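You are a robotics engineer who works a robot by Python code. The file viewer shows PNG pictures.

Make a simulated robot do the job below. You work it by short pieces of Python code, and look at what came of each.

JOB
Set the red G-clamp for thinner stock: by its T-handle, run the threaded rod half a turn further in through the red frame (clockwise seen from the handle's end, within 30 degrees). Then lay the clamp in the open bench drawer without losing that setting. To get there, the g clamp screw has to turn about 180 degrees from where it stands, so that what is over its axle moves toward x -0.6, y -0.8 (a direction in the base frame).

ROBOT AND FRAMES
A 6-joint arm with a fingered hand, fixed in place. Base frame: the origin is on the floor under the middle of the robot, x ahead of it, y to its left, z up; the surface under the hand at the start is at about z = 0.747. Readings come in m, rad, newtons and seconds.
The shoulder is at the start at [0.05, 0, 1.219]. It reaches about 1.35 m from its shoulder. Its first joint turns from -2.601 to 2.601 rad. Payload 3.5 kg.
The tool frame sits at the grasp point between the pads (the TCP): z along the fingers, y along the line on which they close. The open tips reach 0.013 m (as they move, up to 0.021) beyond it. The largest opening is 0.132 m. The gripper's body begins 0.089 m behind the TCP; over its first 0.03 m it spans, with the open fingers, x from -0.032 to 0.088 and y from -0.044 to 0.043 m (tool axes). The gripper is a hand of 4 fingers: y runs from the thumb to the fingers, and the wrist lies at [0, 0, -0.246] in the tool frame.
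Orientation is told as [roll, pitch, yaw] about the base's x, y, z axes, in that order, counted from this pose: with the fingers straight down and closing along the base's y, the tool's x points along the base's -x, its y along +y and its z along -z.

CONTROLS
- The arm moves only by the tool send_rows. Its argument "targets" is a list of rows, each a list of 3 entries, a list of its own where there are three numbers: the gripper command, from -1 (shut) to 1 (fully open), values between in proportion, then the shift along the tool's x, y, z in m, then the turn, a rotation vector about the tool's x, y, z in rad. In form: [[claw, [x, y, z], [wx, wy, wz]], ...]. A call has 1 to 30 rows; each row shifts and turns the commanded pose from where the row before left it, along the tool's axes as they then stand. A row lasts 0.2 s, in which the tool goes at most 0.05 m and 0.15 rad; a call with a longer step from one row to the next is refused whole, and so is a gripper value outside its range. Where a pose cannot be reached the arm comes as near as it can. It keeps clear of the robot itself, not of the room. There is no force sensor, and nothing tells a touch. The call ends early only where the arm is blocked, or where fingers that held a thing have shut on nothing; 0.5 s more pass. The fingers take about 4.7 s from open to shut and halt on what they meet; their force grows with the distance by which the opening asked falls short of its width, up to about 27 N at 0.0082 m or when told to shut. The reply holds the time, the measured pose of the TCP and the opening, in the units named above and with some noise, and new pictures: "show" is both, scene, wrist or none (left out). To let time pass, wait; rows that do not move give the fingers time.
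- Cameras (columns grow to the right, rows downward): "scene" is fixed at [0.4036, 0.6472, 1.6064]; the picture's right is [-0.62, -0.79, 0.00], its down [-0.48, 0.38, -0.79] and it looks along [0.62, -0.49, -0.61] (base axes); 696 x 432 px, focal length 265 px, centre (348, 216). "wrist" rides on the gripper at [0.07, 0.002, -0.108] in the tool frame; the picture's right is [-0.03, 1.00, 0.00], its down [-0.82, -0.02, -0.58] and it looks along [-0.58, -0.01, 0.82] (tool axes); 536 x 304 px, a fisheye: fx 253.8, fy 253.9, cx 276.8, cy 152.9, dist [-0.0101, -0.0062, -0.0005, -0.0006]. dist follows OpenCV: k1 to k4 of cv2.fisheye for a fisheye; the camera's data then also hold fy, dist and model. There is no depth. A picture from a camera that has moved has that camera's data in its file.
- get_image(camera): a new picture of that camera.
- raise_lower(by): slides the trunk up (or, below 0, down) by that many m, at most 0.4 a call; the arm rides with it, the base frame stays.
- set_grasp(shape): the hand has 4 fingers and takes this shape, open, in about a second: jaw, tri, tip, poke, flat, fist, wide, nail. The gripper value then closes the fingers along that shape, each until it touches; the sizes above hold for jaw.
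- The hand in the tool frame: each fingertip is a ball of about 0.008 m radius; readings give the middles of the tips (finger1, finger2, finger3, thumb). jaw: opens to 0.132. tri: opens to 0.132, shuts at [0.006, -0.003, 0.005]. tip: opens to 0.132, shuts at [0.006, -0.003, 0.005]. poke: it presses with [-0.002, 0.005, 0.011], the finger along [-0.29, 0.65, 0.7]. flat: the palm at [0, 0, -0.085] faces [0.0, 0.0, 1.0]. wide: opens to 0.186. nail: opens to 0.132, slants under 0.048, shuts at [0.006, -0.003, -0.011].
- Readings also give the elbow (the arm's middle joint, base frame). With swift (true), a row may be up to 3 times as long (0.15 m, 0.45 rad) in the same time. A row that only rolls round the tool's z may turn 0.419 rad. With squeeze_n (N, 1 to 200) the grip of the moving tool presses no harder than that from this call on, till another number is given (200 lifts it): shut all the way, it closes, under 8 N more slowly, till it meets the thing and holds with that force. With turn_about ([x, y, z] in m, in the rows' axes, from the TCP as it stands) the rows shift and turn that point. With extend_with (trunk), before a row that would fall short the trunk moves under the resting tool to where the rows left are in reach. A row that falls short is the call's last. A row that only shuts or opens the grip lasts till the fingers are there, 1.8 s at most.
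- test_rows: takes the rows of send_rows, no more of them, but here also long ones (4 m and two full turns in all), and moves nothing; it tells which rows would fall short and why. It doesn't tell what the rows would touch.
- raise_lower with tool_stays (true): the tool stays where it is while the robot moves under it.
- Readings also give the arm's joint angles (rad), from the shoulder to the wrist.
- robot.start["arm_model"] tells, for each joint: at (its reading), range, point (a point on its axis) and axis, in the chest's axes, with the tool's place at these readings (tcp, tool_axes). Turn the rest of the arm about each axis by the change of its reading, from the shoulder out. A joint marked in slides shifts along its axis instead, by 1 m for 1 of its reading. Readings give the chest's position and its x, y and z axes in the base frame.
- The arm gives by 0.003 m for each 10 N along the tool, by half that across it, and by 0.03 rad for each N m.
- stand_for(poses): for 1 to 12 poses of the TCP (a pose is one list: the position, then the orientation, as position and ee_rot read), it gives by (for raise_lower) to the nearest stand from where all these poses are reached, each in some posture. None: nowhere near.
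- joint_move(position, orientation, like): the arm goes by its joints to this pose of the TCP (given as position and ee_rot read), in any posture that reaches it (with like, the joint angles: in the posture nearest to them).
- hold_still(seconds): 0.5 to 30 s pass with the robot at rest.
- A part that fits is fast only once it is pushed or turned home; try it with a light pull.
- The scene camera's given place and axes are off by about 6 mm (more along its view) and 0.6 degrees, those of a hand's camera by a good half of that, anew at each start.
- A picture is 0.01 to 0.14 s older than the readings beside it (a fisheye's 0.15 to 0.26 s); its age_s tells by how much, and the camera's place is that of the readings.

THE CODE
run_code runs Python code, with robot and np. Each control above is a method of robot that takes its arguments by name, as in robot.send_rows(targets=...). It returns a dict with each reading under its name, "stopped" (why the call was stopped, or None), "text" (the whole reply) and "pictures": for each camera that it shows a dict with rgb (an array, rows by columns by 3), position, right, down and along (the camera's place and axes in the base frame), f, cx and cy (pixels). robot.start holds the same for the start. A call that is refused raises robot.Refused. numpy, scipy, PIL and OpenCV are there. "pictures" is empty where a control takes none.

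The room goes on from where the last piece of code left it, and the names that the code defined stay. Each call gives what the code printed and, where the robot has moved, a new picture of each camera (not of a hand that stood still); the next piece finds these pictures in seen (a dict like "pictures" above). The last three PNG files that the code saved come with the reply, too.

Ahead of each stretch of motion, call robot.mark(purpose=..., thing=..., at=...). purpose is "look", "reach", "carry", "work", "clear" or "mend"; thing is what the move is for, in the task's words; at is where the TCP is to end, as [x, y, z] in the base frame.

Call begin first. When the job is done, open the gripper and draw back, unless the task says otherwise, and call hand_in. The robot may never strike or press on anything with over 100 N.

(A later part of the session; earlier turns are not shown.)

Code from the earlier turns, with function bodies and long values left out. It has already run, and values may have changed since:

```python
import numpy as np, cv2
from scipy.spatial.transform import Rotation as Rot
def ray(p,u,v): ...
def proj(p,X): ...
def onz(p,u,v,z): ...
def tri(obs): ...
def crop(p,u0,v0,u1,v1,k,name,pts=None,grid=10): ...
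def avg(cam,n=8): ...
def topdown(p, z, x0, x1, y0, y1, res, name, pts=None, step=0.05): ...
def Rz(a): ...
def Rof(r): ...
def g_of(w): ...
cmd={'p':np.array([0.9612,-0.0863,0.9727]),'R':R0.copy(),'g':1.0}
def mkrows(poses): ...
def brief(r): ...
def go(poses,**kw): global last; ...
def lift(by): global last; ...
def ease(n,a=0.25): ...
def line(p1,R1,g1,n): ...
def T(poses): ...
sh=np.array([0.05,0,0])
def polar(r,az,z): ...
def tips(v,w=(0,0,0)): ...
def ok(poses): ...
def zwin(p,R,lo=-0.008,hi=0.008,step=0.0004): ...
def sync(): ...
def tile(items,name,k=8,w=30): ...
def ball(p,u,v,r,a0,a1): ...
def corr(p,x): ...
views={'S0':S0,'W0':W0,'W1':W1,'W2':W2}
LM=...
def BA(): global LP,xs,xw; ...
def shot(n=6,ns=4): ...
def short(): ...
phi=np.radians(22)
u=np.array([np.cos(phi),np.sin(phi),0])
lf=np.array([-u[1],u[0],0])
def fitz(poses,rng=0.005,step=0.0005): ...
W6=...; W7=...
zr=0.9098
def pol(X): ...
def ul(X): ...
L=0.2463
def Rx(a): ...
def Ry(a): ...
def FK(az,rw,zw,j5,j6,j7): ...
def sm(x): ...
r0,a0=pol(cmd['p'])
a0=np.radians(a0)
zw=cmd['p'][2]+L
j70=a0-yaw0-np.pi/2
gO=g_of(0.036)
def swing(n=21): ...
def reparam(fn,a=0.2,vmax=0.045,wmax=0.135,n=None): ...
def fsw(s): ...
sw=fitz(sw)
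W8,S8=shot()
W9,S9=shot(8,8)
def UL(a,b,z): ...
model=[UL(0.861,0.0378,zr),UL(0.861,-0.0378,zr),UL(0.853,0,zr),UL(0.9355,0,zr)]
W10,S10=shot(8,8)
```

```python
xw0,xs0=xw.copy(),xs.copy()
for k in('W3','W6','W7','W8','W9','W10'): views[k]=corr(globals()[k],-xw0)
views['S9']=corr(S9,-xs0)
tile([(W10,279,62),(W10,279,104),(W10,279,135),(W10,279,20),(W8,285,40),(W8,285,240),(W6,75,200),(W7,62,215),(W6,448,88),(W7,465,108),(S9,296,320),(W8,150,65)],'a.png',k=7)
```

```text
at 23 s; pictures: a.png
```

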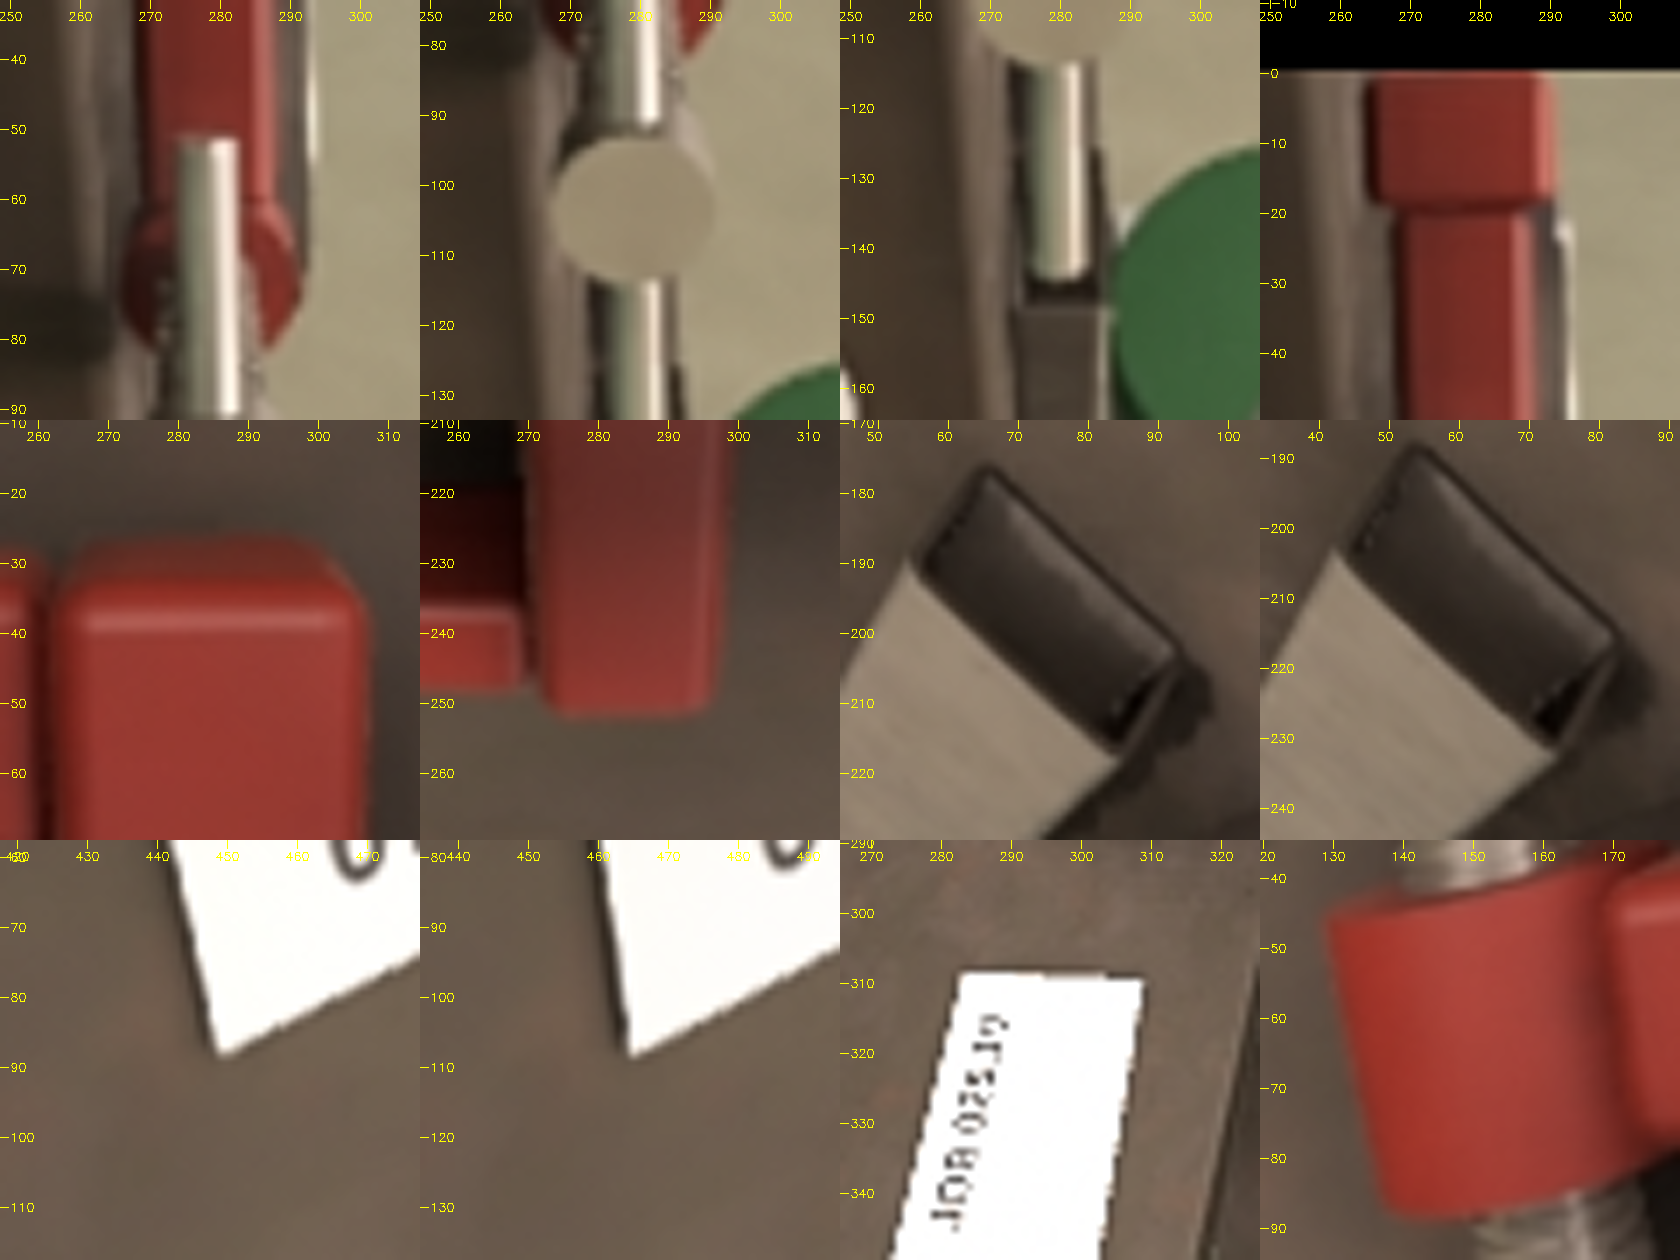

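```python
LM['sfo'].append(('W3',294,251));LM['sfi'].append(('W3',268,251))
LM['t1']+=[('W6',54.3,189.5),('W7',42.3,203.3),('W10',286.7,148)]
LM['t2']+=[('W6',84.8,217.3),('W7',74,232.5)]
LM['t1b']+=[('W6',65.7,175.8),('W7',53.8,187.8),('W10',273.5,148)]
LM['t2b']+=[('W6',94,202.7),('W7',82.8,215.5)]
LM['card']=[('W6',449,88.3),('W7',464.6,108.5),('S9',282.8,308.3)]
LM['barL']=[('W9',34.7,92.5),('W10',278,51.3),('S9',338.3,287)]
LM['barR']=[('W9',57.3,151.5),('W10',279.7,143.8),('S9',349.7,271.3)]
LM['hub']=[('W9',42.5,125.5),('W10',279,103.5),('S9',345.5,280.2)]
LM['nfo']=[('W8',296,251.5),('W9',129.8,21.8),('S9',280.7,266.8)]
LM['nfi']=[('W8',271.5,251.5),('W9',131,31.5)]
LM['nno']=[('W8',307,35),('W9',72,42.3),('S9',314.8,283.8)]
LM['nni']=[('W8',262,35),('W9',74.3,56),('W10',290.8,19)]
LM['pad']=[('W9',108,78),('S9',310.7,264.4)]
BA()
pl10=np.array(last['position']);Rl10=Rof(last)
for n in('barL','barR','hub','nfo','nfi','nno','nni','pad'): print(n,ul(LP[n]),Rl10.T@(LP[n]-pl10))
print(ul(pl10))
```

```text
spotA [ 0.9813 -0.0089  0.7437] [0.6 0.2 0.1 0.  0.1 0.1]
spotB [1.1558 0.0002 0.7425] [0.  0.1 0.  0. ]
spotC [ 1.1979 -0.0008  0.7432] [ 0.2  0.1  0.  -0.2  0.1  0.3]
t1 [1.0665 0.2427 0.9238] [ 0.   0.2 -0.4  0.4 -0.1 -0.2  0.2 -0.1  0.2  0.   0.9  0.1]
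t2 [1.0915 0.2763 0.9235] [ 0.2  0.4 -0.4 -0.2  0.2  0.1 -0.4  0.4  0.  -0.   0.3  0. ]
t1b [1.0666 0.2434 0.9022] [-0.1 -0.3 -0.2  0.3  0.1 -0.5  0.4  0.3  0.5 -0.1]
t2b [1.0902 0.2765 0.9026] [ 0.1  0.6  0.  -0.2 -0.5 -0.8  0.5  0.5]
t3 [1.1139 0.2958 0.9239] [-0.3  0.4 -0.1  0.  -0.1  0.1]
t4 [1.1435 0.3253 0.9218] [-0.  -0.1 -0.  -0. ]
t5 [1.1597 0.3345 0.9242] [0.1 0.1 0.  0. ]
t6 [1.1946 0.3618 0.923 ] [0.2 0.1 0.1 0. ]
tf1 [1.2447 0.1095 0.9206] [-0.4  0.2 -0.1  0. ]
sfo [1.0903 0.381  0.9267] [-0.5 -0.3  0.7 -0.   0.2  0.3 -0.8 -0.3]
sfi [1.0793 0.368  0.9272] [ 0.1 -0.3  0.   0.2 -0.4 -0.8  0.3  0.3]
sno [0.9802 0.4665 0.9255] [-0.1  0.  -0.   0. ]
sni [0.9701 0.4533 0.9249] [-0.3  0.1 -0.   0. ]
boss [0.9471 0.4065 0.914 ] [-0.2  0.2 -0.   0. ]
dc [0.7974 0.0546 0.8328] [-0.   0.  -0.3 -0.1  0.1  0.2]
df [0.7786 0.0446 0.8579] [ 0.6  0.3 -1.4  0.5  1.1  0.1]
card [0.8772 0.525  0.9032] [-0.7  3.1  0.7 -1.3  1.4  0.7]
barL [0.8386 0.3554 0.9087] [-0.2 -0.2  0.1  0.3 -0.5  0.1]
barR [0.8662 0.2877 0.909 ] [-0.1  0.2  0.  -0.  -0.5  0.1]
hub [0.8475 0.3199 0.9087] [-0.3 -0.1  0.   0.1 -0.5 -0.5]
nfo [1.0159 0.4633 0.9226] [ 0.2  0.4 -1.1  0.6 -0.1 -0.2]
nfi [-2349263.5638 -1034140.3313   703986.1815] [12.3  0.1 87.4 -1.2]
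nno [0.8847 0.4104 0.9242] [-0.2 -0.  -0.3 -0.8  0.2 -0.4]
nni [0.8914 0.3947 0.9215] [ 0.1  0.2 -1.2 -0.5  0.3  0.6]
pad [0.9748 0.3715 0.9134] [-0.5 -0.2 -0.  -1.5]
[-0.0057  0.0026 -0.001   0.0084  0.0135 -0.0008] [-0.0047 -0.0008 -0.001  -0.0069 -0.0023  0.0009] 0.0025236242288129095
barL [0.8643 0.0341 0.9087] [ 0.0326 -0.0006  0.0595]
barR [ 0.8645 -0.039   0.909 ] [-0.0404 -0.0003  0.0595]
hub [ 0.8593 -0.0022  0.9087] [-0.0036 -0.0006  0.0544]
nfo [1.0691 0.0677 0.9226] [0.0657 0.0141 0.2643]
nfi [-2565595.0795   -78788.5791   703986.1815] [  -71543.3119   694239.5762 -2568462.2074]
nno [0.9276 0.0678 0.9242] [0.0662 0.0152 0.1229]
nni [0.9279 0.0508 0.9215] [0.0491 0.0124 0.1231]
pad [ 0.9966 -0.002   0.9134] [-0.0038  0.0046  0.1917]
[0.8049 0.0013 0.9095]
at 23 s; pictures: none, as the robot has not moved
```

```python
for k in('nfi','pad','card'): LM.pop(k)
BA()
for n in('barL','barR','hub','nfo','nno','nni'): print(n,ul(LP[n]),Rl10.T@(LP[n]-pl10))
for k in views:
    if k[0]=='W': print(k,views[k]['position'],views[k]['along'],views[k]['right'])
```

```text
spotA [ 0.9823 -0.0103  0.7444] [ 0.6 -0.2  0.1 -0.2  0.3  0.2]
spotB [ 1.157  -0.0013  0.7427] [-0.1 -0.1 -0.  -0.1]
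spotC [ 1.1979 -0.0027  0.7451] [ 0.2 -0.3  0.  -0.2  0.2  0.2]
t1 [1.0673 0.2415 0.9223] [ 0.1  0.2 -0.2  0.4 -0.3 -0.2  0.3 -0.   0.4 -0.1  1.   0.1]
t2 [1.0922 0.2751 0.9222] [ 0.3  0.5 -0.  -0.1  0.2  0.3 -0.2  0.2 -0.1 -0.   0.4 -0.2]
t1b [1.0676 0.2421 0.9006] [ 0.1 -0.3 -0.2  0.4  0.1 -0.4  0.5  0.2  0.6  0. ]
t2b [1.0908 0.2754 0.9015] [ 0.2  0.4  0.2 -0.2 -0.7 -0.8  0.5  0.3]
t3 [1.1149 0.2941 0.9224] [-0.2  0.4 -0.   0.1 -0.1  0. ]
t4 [1.1434 0.3248 0.9216] [-0. -0. -0. -0.]
t5 [1.1597 0.3338 0.9238] [0.1 0.2 0.  0. ]
t6 [1.1955 0.3606 0.922 ] [0.3 0.1 0.1 0. ]
tf1 [1.2421 0.1095 0.9227] [-0.3  0.1 -0.1  0. ]
sfo [1.0915 0.3798 0.9245] [-0.3 -0.2  0.7 -0.1  0.2  0.4 -0.8 -0.2]
sfi [1.0803 0.3668 0.9251] [ 0.3 -0.2  0.   0.1 -0.3 -0.7  0.3  0.4]
sno [0.981  0.466  0.9247] [-0.  0. -0.  0.]
sni [0.9709 0.453  0.9241] [-0.2  0.1 -0.   0. ]
boss [0.948  0.4064 0.9129] [-0.2  0.2 -0.   0. ]
dc [0.798  0.0544 0.8323] [-0.1 -0.1  0.  -0.2 -0.1  0.1]
df [0.779  0.0445 0.8572] [ 0.5  0.2 -1.1  0.4  0.9  0.1]
barL [0.8389 0.3556 0.9084] [-0.1 -0.   0.   0.1 -0.4  0. ]
barR [0.8659 0.2883 0.9085] [-0.  -0.   0.   0.1 -0.4  0.2]
hub [0.8474 0.3203 0.9084] [-0.3 -0.2  0.   0.1 -0.4 -0.4]
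nfo [1.0173 0.4629 0.9211] [ 0.1  0.2 -0.6  0.4 -0.1 -0.2]
nno [0.8851 0.4102 0.9237] [-0.2  0.  -0.3 -0.7  0.3 -0.4]
nni [0.8917 0.3946 0.9208] [-0.2  0.2 -1.2 -0.4  0.3 -0. ]
[-0.0051  0.0007  0.0008  0.0005  0.0079 -0.0005] [-0.0076  0.0014 -0.0006 -0.0049  0.0008  0.0021] 0.0029708732132365826
barL [0.8646 0.0342 0.9084] [ 0.0327 -0.0009  0.0598]
barR [ 0.8644 -0.0383  0.9085] [-0.0398 -0.0008  0.0594]
hub [ 0.8593 -0.0017  0.9084] [-0.0031 -0.0009  0.0544]
nfo [1.0702 0.0668 0.9211] [0.0648 0.0126 0.2655]
nno [0.928  0.0675 0.9237] [0.0658 0.0146 0.1232]
nni [0.9282 0.0506 0.9208] [0.049  0.0118 0.1234]
W0 [ 0.8932 -0.0835  1.08  ] [ 0.5785 -0.015  -0.8155] [0.0267 0.9997 0.0005]
W1 [0.9417 0.2814 1.0801] [ 0.5164 -0.2627 -0.8151] [ 0.4486  0.8937 -0.0038]
W2 [0.9719 0.4748 1.0798] [ 0.44   -0.3703 -0.8182] [ 0.6397  0.7687 -0.0038]
W3 [0.9701 0.4715 1.0221] [ 0.44   -0.3679 -0.8192] [ 0.6388  0.7694 -0.0026]
W6 [0.8715 0.3985 1.0431] [ 0.5447  0.2037 -0.8135] [-0.3493  0.937   0.0007]
W7 [0.8724 0.3987 1.0214] [ 0.5429  0.1966 -0.8164] [-0.3478  0.9376 -0.0055]
W8 [0.8723 0.3989 1.0196] [ 0.5452  0.1997 -0.8142] [-0.3481  0.9375 -0.0031]
W9 [0.6705 0.3276 1.1605] [ 0.9742 -0.2251 -0.0179] [ 0.0134 -0.0211  0.9997]
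W10 [0.6706 0.3276 0.9117] [ 0.9738 -0.2267 -0.0175] [ 0.0124 -0.0237  0.9997]
at 23 s; pictures: none, as the robot has not moved
```

```python
sync()
print(ul(cmd['p']),cmd['R'])
zw=cmd['p'][2]; rc,ac=pol(cmd['p']); az=np.radians(ac)-0.0025/0.86
pg,Rg=FK(az,rc+0.055-L,zw,0,0,0)
poses=fitz(line(pg,Rg,g_of(0.026),5))
go(poses);short()
W11,S11=shot(8,4)
crop(W11,180,40,390,220,6,'a.png')
crop(S11,270,240,420,340,8,'b.png')
print(ul(np.array(last['position'])))
```

```text
sync [0.7964 0.3025 0.9105] [ 1.5692 -0.0001 -1.1848]
[0.8054 0.0009 0.9105] [[-0.3765  0.0014  0.9264]
 [ 0.9264  0.0007  0.3765]
 [-0.0001  1.     -0.0016]]
dz window -0.0035 0.0035 15
{'stopped': None, 'time_s': 23.9, 'position': [0.8478, 0.3218, 0.9103], 'ee_rot': [1.567, 0.0, -1.189], 'gripper_width': 0.0258, 'joint angles': [-0.382, 0.0, 0.045, 0.087, 0.368, -0.003, -0.368], 'chest position': [0.0008, 0.0003, 0.9113], 'fingertips': [[0.0191, 0.0198, 0.0053], [-0.0179, 0.0201, 0.0053], [-0.0176, -0.0202, 0.0046], [0.0192, -0.0213, 0.005]]}
cmd err [-0.0005  0.0009 -0.0002] [-0.0014  0.0035 -0.0004]
[ 0.8603 -0.0005  0.9103]
at 24 s; pictures: scene, wrist, a.png, b.png
```

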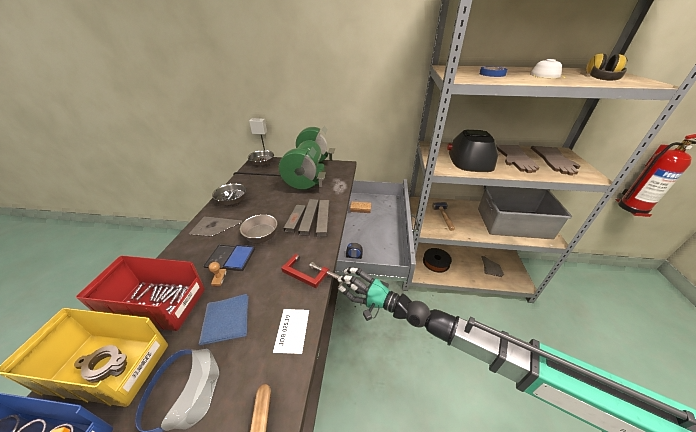

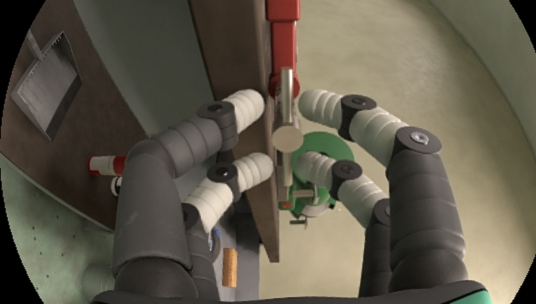

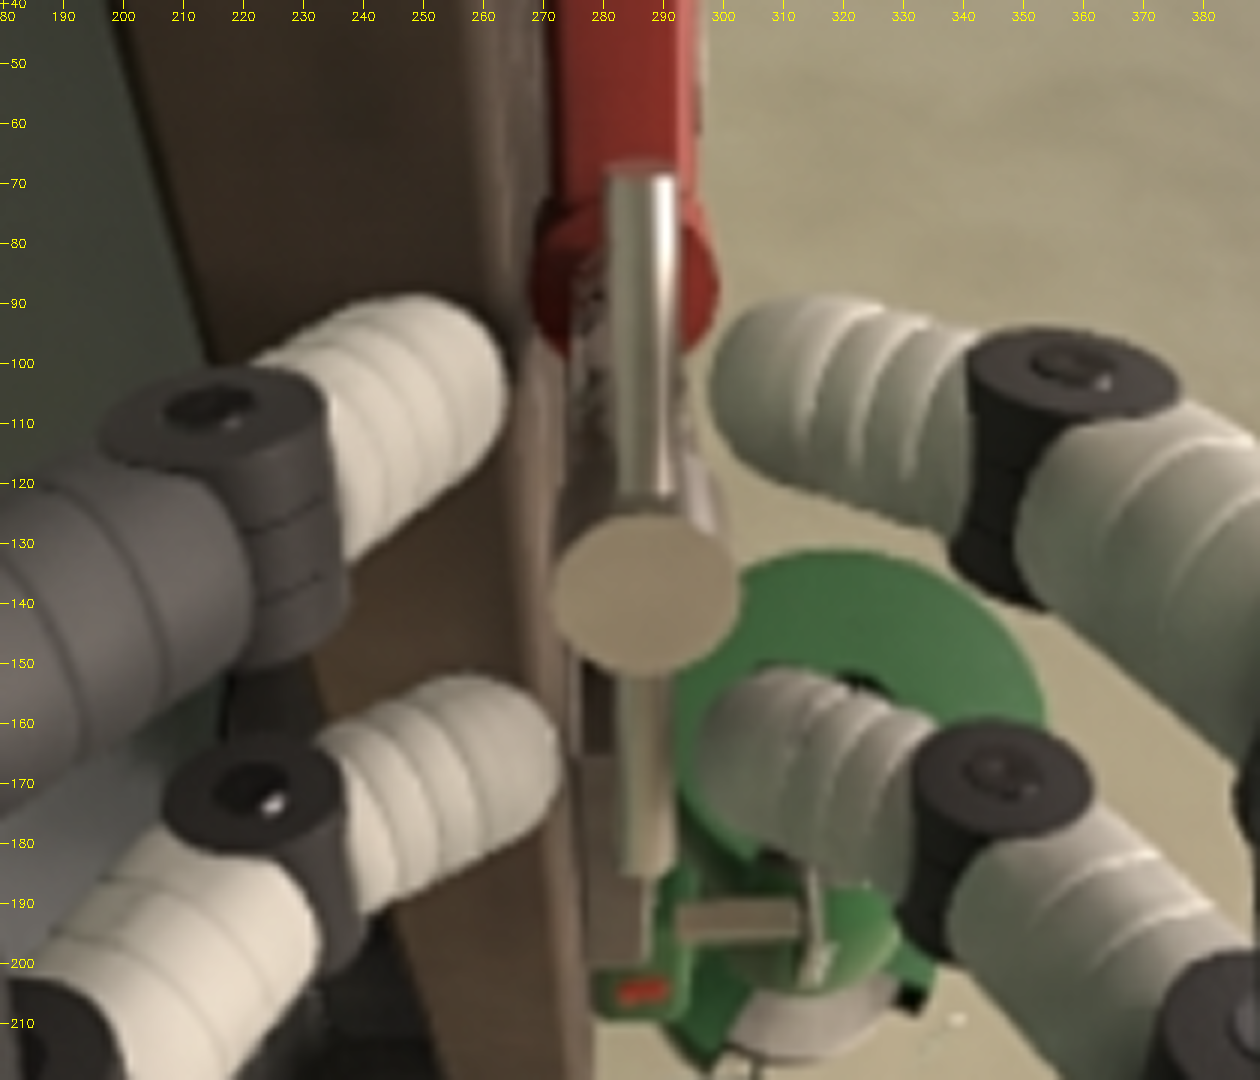

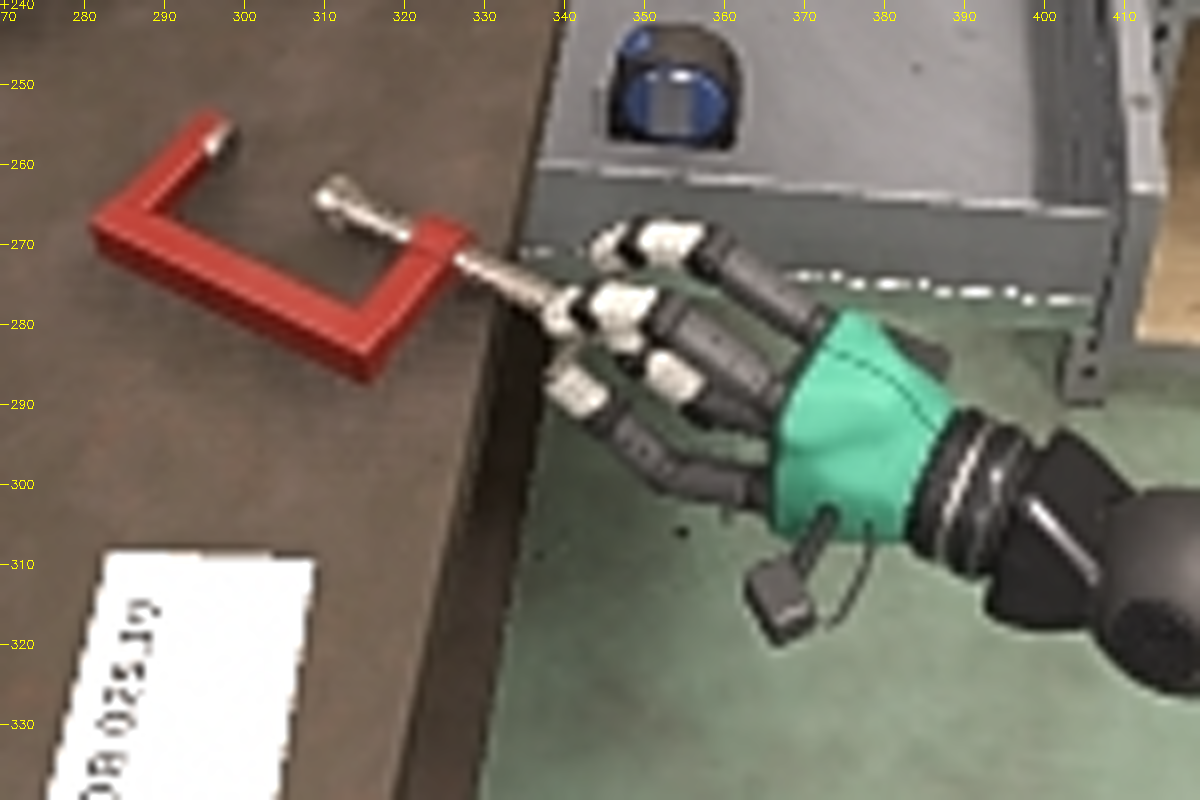

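```python
pl=np.array(last['position']);Rl=Rof(last)
def toolcam(W,pl,Rl):
    q=dict(W);q['position']=Rl.T@(W['position']-pl)
    for k in('right','down','along'): q[k]=Rl.T@W[k]
    return q
TC=toolcam(W11,pl,Rl);print(TC['position'],TC['along'])
for z in (0.0,0.002,0.004,0.006,0.008):
    a=onz(TC,286.5,67.5,z);b=onz(TC,287.3,185,z);h=onz(TC,287.3,138.5,z-0.006)
    print(z,a,b,np.linalg.norm(a-b),(a+b)/2,h,np.linalg.norm(onz(TC,271.7,139,z-.006)-onz(TC,303,138,z-.006)))
for uv in((248.5,103.5),(313,103.5),(259,165),(309,164)): print('tip',onz(TC,*uv,0.005))
print('hub dia before',np.linalg.norm(onz(TC,267.2,103.7,0.054)-onz(TC,290.8,103.3,0.054)))
print(T([(-1,cmd['p'],cmd['R']@Rz(a)) for a in np.pi*ease(16)]))
```

```text
[ 0.0679 -0.0043 -0.1074] [-0.5764 -0.0077  0.8172]
0.0 [ 0.0372 -0.0002  0.    ] [-0.0305  0.0002 -0.    ] 0.06770160130725711 [ 0.0034  0.     -0.    ] [ 0.0046 -0.0001 -0.006 ] 0.014780021183857262
0.002 [ 0.0367 -0.0001  0.002 ] [-0.0323  0.0003  0.002 ] 0.06896223364105174 [0.0022 0.0001 0.002 ] [ 0.0033 -0.0001 -0.004 ] 0.015071514594236316
0.004 [ 0.0361 -0.      0.004 ] [-0.0341  0.0004  0.004 ] 0.07022286597484634 [0.001  0.0002 0.004 ] [ 0.0021  0.     -0.002 ] 0.01536300800461537
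0.006 [0.0355 0.     0.006 ] [-0.036   0.0005  0.006 ] 0.07148349830864095 [-0.0002  0.0003  0.006 ] [0.0008 0.0001 0.    ] 0.015654501414994425
0.008 [0.035  0.0001 0.008 ] [-0.0378  0.0006  0.008 ] 0.07274413064243557 [-0.0014  0.0003  0.008 ] [-0.0004  0.0002  0.002 ] 0.015945994825373483
tip [ 0.0182 -0.0184  0.005 ]
tip [0.0175 0.0128 0.005 ]
tip [-0.0194 -0.0155  0.005 ]
tip [-0.0194  0.0126  0.005 ]
hub dia before 0.016353112228866
every row is in reach
at 24 s; pictures: scene, wrist
```

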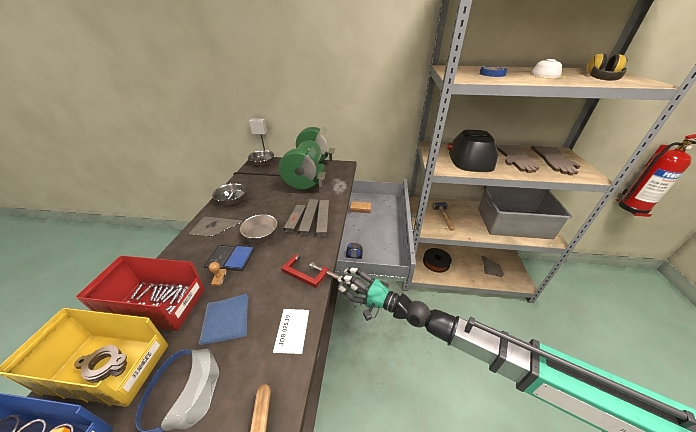

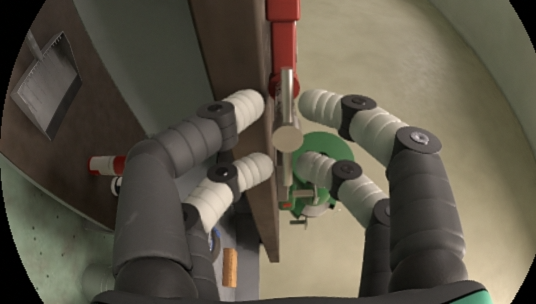

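```python
pg,Rg=FK(az,rc+0.058-L,zw,0,0.006,0)
poses=[(g_of(0.02),pg,Rg),(-1,pg,Rg)]
print(T(poses))
go(poses,squeeze_n=20);short()
W12,S12=shot(8,4)
crop(W12,180,0,390,220,5,'a.png')
crop(S12,270,240,420,340,8,'b.png')
```

```text
every row is in reach
{'stopped': None, 'time_s': 25.6, 'position': [0.8492, 0.322, 0.9117], 'ee_rot': [1.577, 0.005, -1.19], 'gripper_width': 0.0001, 'joint angles': [-0.384, 0.0, 0.047, 0.089, 0.367, 0.007, -0.361], 'chest position': [0.0006, 0.0003, 0.9107], 'fingertips': [[0.0185, 0.0024, 0.0024], [-0.018, 0.0046, 0.0038], [-0.0172, -0.0051, 0.005], [0.0193, -0.0048, 0.0046]]}
cmd err [-0.0019  0.     -0.0003] [ 0.0047  0.0017 -0.0014]
at 26 s; pictures: scene, wrist, a.png, b.png
```

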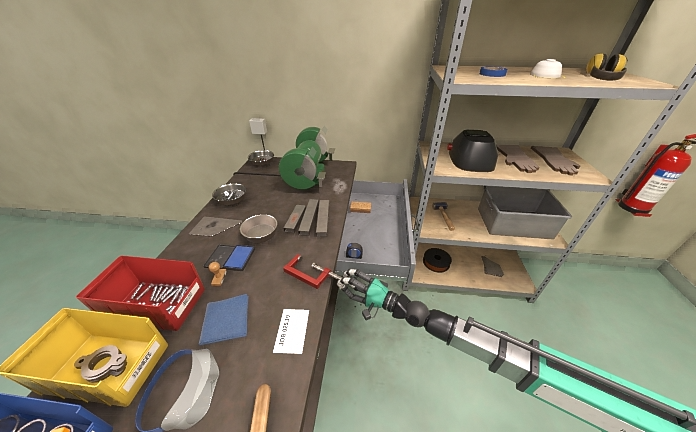

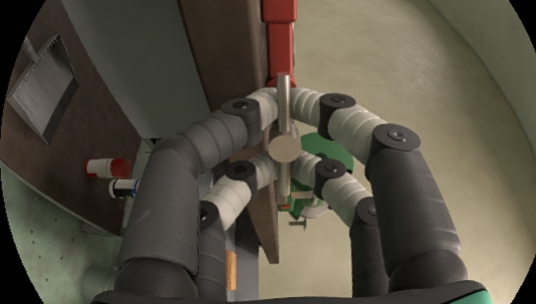

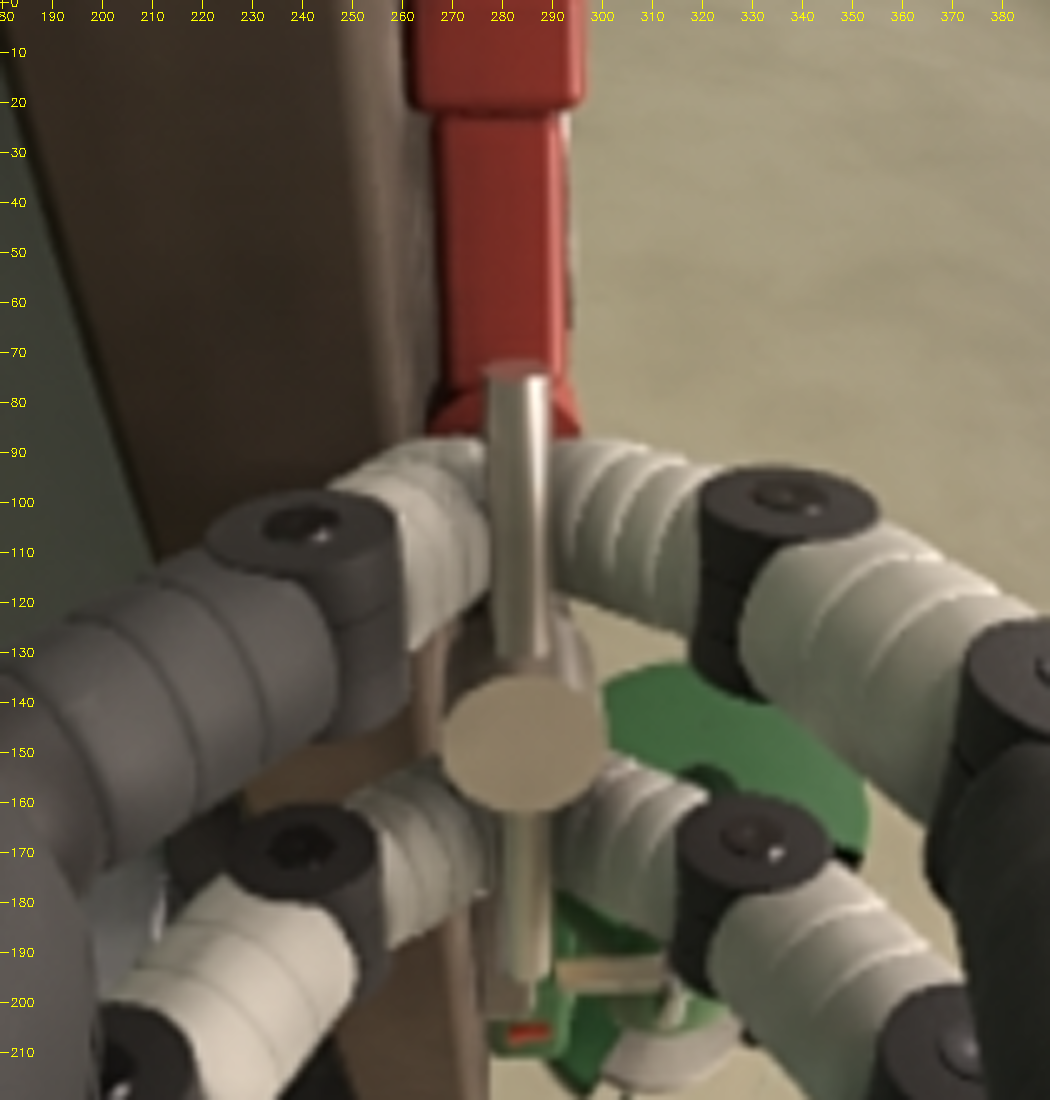

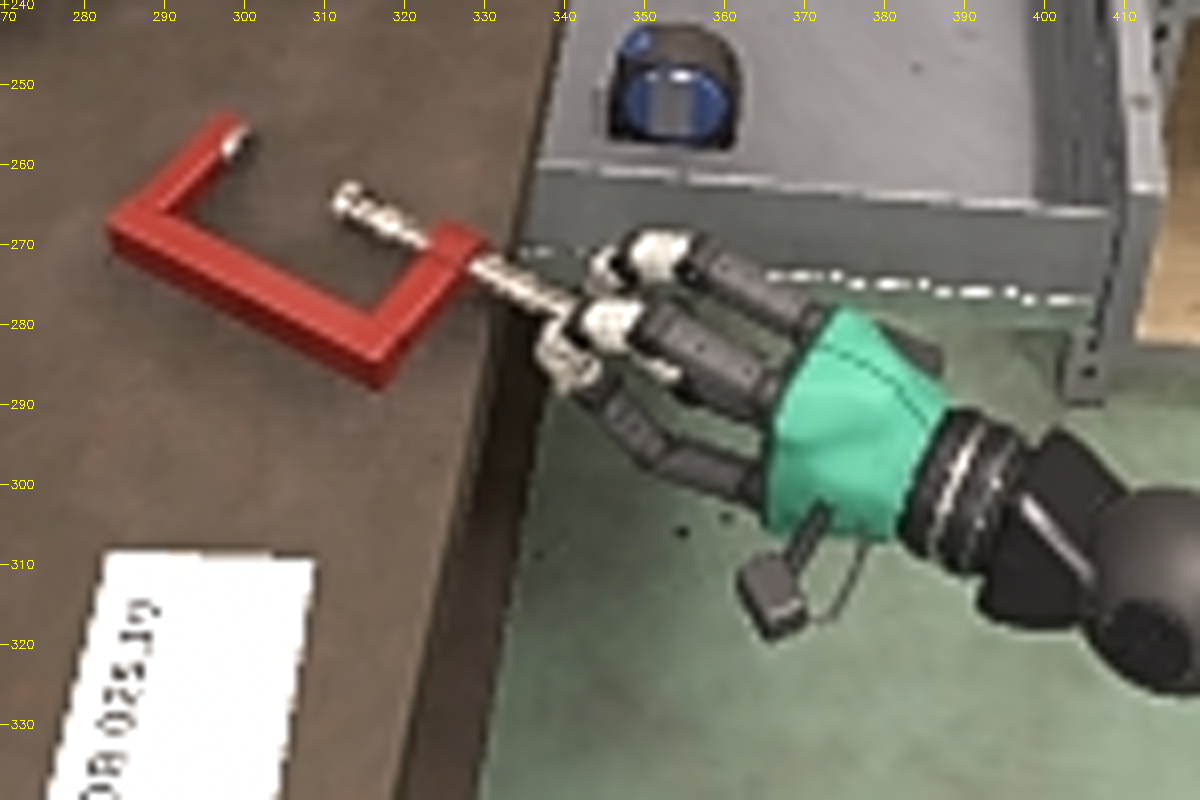

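```python
robot.mark(purpose='work',thing='T-handle of the G-clamp',at=[float(x) for x in cmd['p']])
Rstart=cmd['R'].copy()
poses=[(-1,cmd['p'],Rstart@Rz(a)) for a in np.radians(50)*ease(7)]
print(T(poses))
go(poses);short()
W13,S13=shot(8,4)
crop(W13,130,0,430,240,4,'a.png')
crop(S13,270,240,420,340,8,'b.png')
```

```text
every row is in reach
{'stopped': None, 'time_s': 27.4, 'position': [0.8517, 0.3214, 0.9119], 'ee_rot': [1.581, 0.869, -1.186], 'gripper_width': 0.0001, 'joint angles': [-0.384, 0.0, 0.047, 0.089, 0.768, 0.012, 0.101], 'chest position': [0.0009, 0.0004, 0.9107], 'fingertips': [[0.0185, 0.0024, 0.0024], [-0.0187, 0.0058, 0.0043], [-0.0183, -0.004, 0.0042], [0.0188, -0.0065, 0.0052]]}
cmd err [ 0.0006 -0.0006 -0.0001] [-0.0032 -0.0019 -0.0052]
at 27 s; pictures: scene, wrist, a.png, b.png
```

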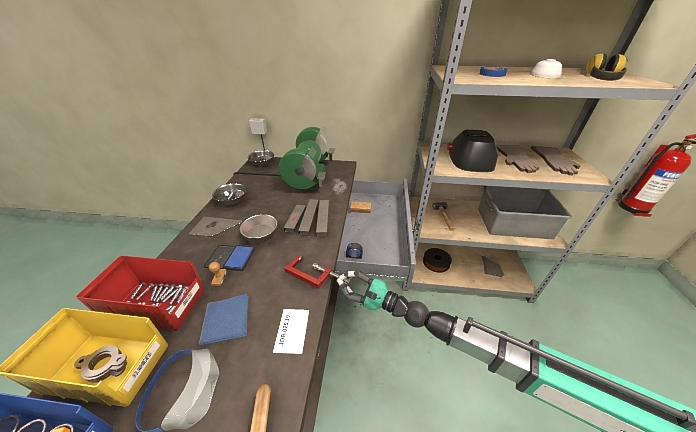

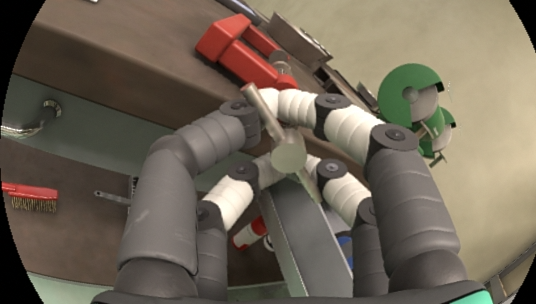

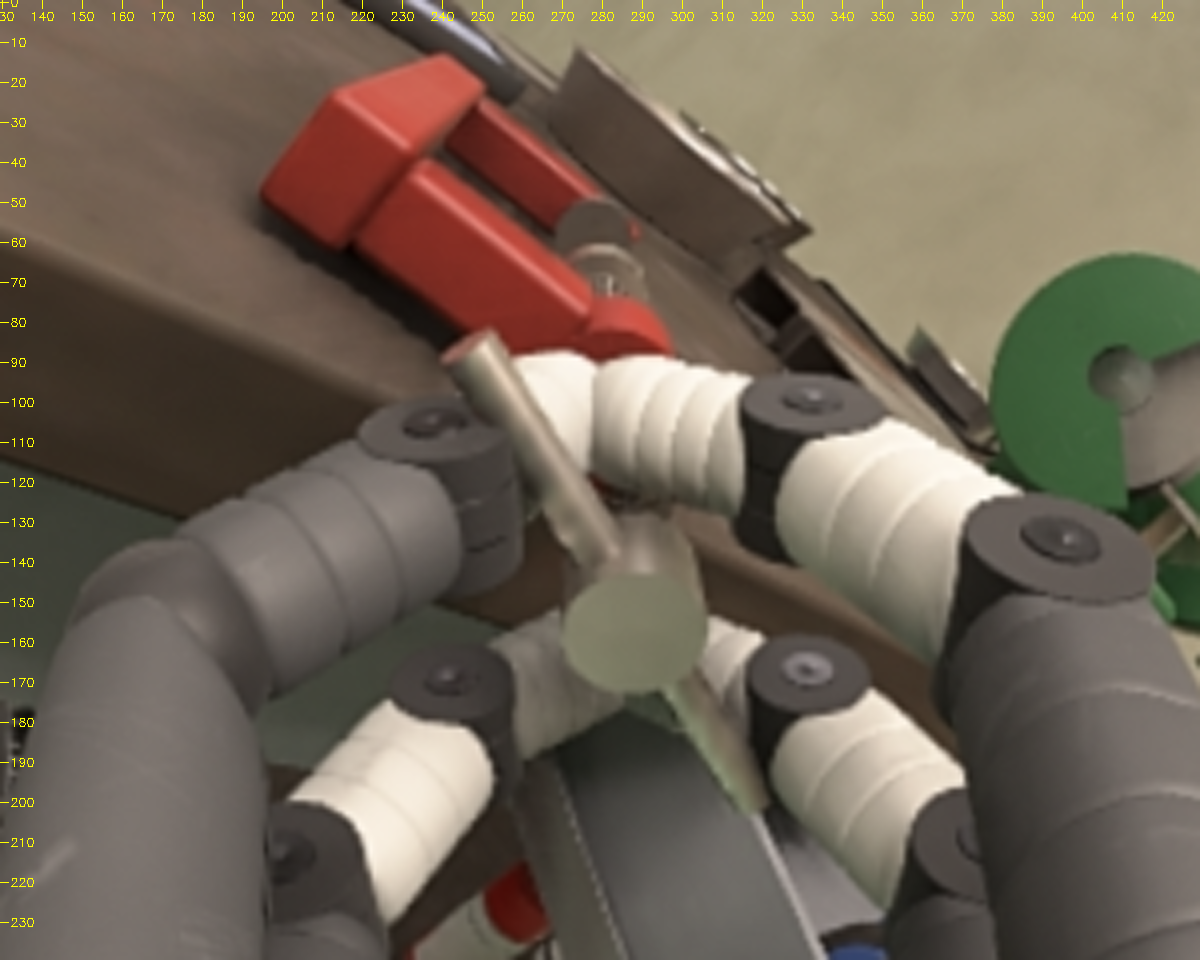

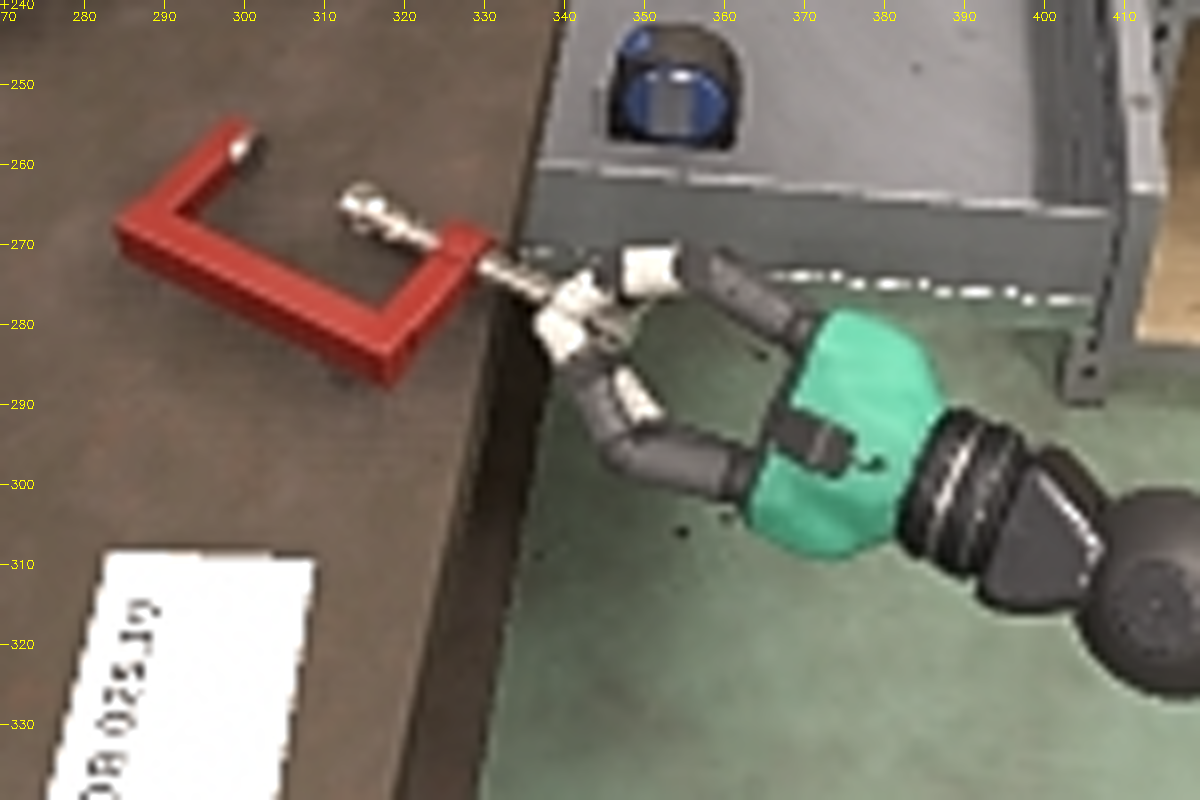

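```python
def barpose(e1,e2,Lb=0.072):
    zs=np.linspace(-0.05,0.08,261)
    z=zs[np.argmin([abs(np.linalg.norm(onz(TC,*e1,z)-onz(TC,*e2,z))-Lb) for z in zs])]
    a,b=onz(TC,*e1,z),onz(TC,*e2,z); d=a-b
    w=Rof(last)@d
    print('centre',(a+b)/2,'angle in tool',np.degrees(np.arctan2(d[1],d[0])),'world angle from left via up',np.degrees(np.arctan2(w[2],w@lf))%360)
barpose((246.5,86),(316.5,199.5))
poses=[(-1,cmd['p'],Rstart@Rz(a)) for a in np.radians(50+70*ease(8))]
print(T(poses))
go(poses);short()
W14,S14=shot(8,4)
crop(W14,130,0,430,240,4,'a.png')
crop(S14,270,240,420,340,8,'b.png')
```

```text
centre [ 0.0013 -0.0005 -0.012 ] angle in tool -26.65454578629533 world angle from left via up 23.136604594646037
every row is in reach
{'stopped': None, 'time_s': 29.5, 'position': [0.8521, 0.3217, 0.9118], 'ee_rot': [-1.575, 1.045, 1.945], 'gripper_width': 0.0001, 'joint angles': [-0.384, 0.0, 0.049, 0.089, 1.307, 0.007, 0.789], 'chest position': [0.0008, 0.0004, 0.912], 'fingertips': [[0.0185, 0.0024, 0.0024], [-0.0187, 0.0058, 0.0043], [-0.0183, -0.004, 0.0042], [0.0188, -0.0065, 0.0052]]}
cmd err [ 0.001  -0.0003 -0.0002] [ 0.0006  0.0044 -0.0043]
at 30 s; pictures: scene, wrist, a.png, b.png
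```

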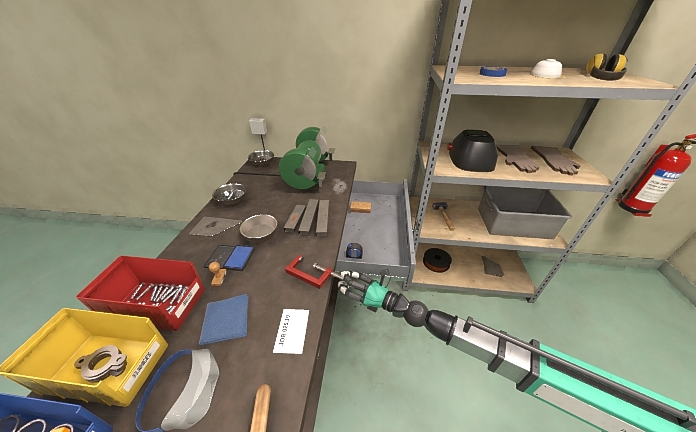

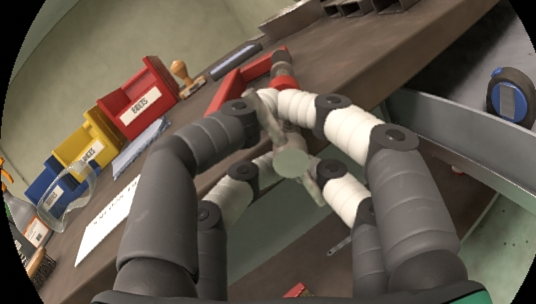

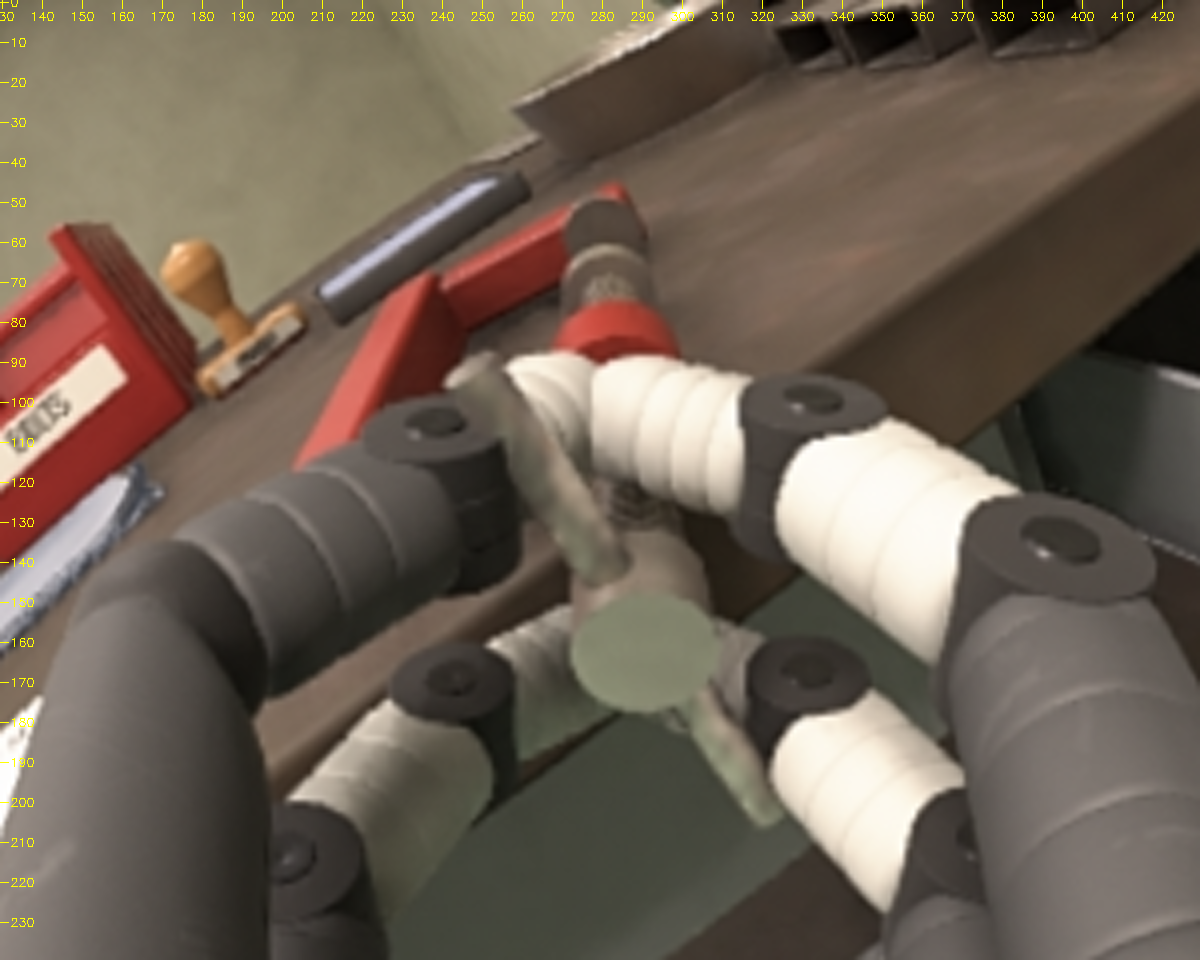

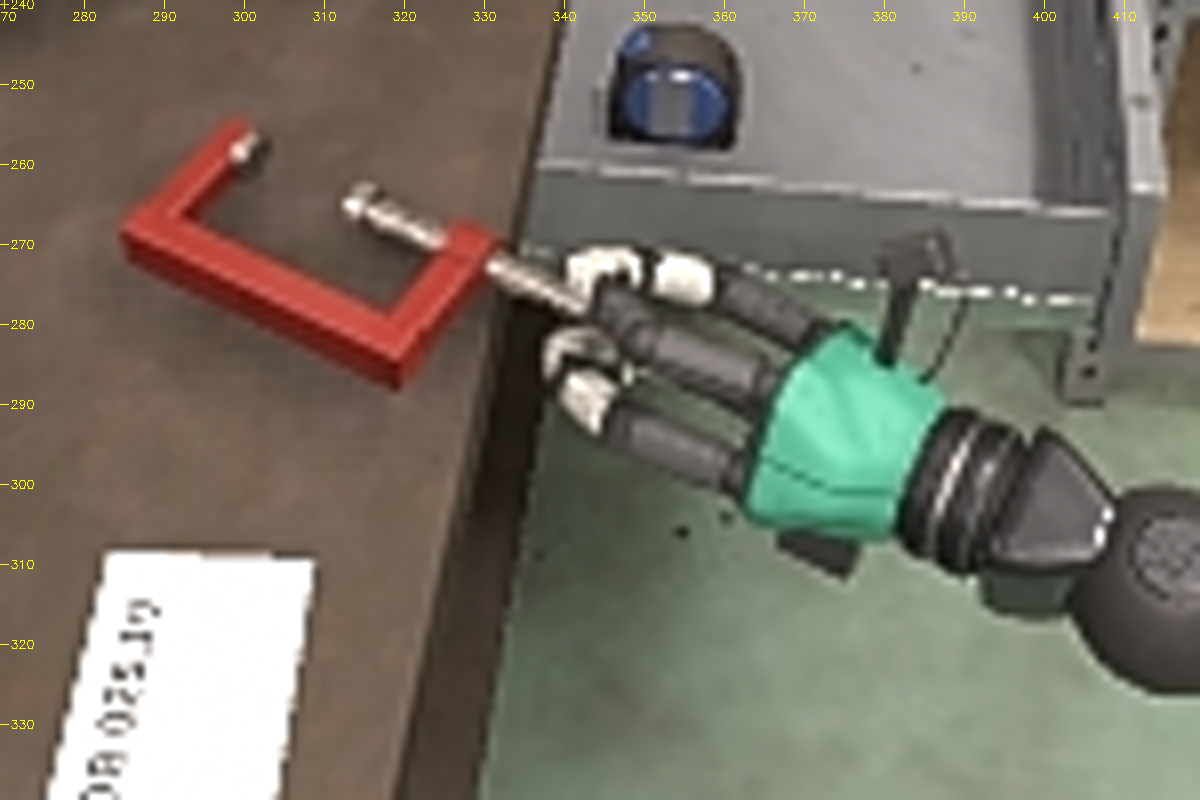

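```python
barpose((247,91.5),(321,203))
poses=[(-1,cmd['p'],Rstart@Rz(a)) for a in np.radians(120+88*ease(10))]
print(T(poses))
if ok(poses):
    go(poses);short()
    W15,S15=shot(8,4)
    crop(W15,130,0,430,240,4,'a.png')
    crop(S15,270,240,420,340,8,'b.png')
```

```text
centre [ 0.0001  0.0008 -0.014 ] angle in tool -28.36735689471962 world angle from left via up 91.75756394971624
every row is in reach
{'stopped': None, 'time_s': 31.8, 'position': [0.8514, 0.3217, 0.9118], 'ee_rot': [-1.574, -0.487, 1.957], 'gripper_width': 0.0001, 'joint angles': [-0.382, 0.0, 0.051, 0.087, 2.066, -0.005, 1.562], 'chest position': [0.0007, 0.0003, 0.9117], 'fingertips': [[0.0185, 0.0024, 0.0024], [-0.0187, 0.0058, 0.0043], [-0.0183, -0.004, 0.0042], [0.0188, -0.0065, 0.0052]]}
cmd err [ 0.0003 -0.0003 -0.0002] [-0.0028  0.0023  0.0025]
at 32 s; pictures: scene, wrist, a.png, b.png
```

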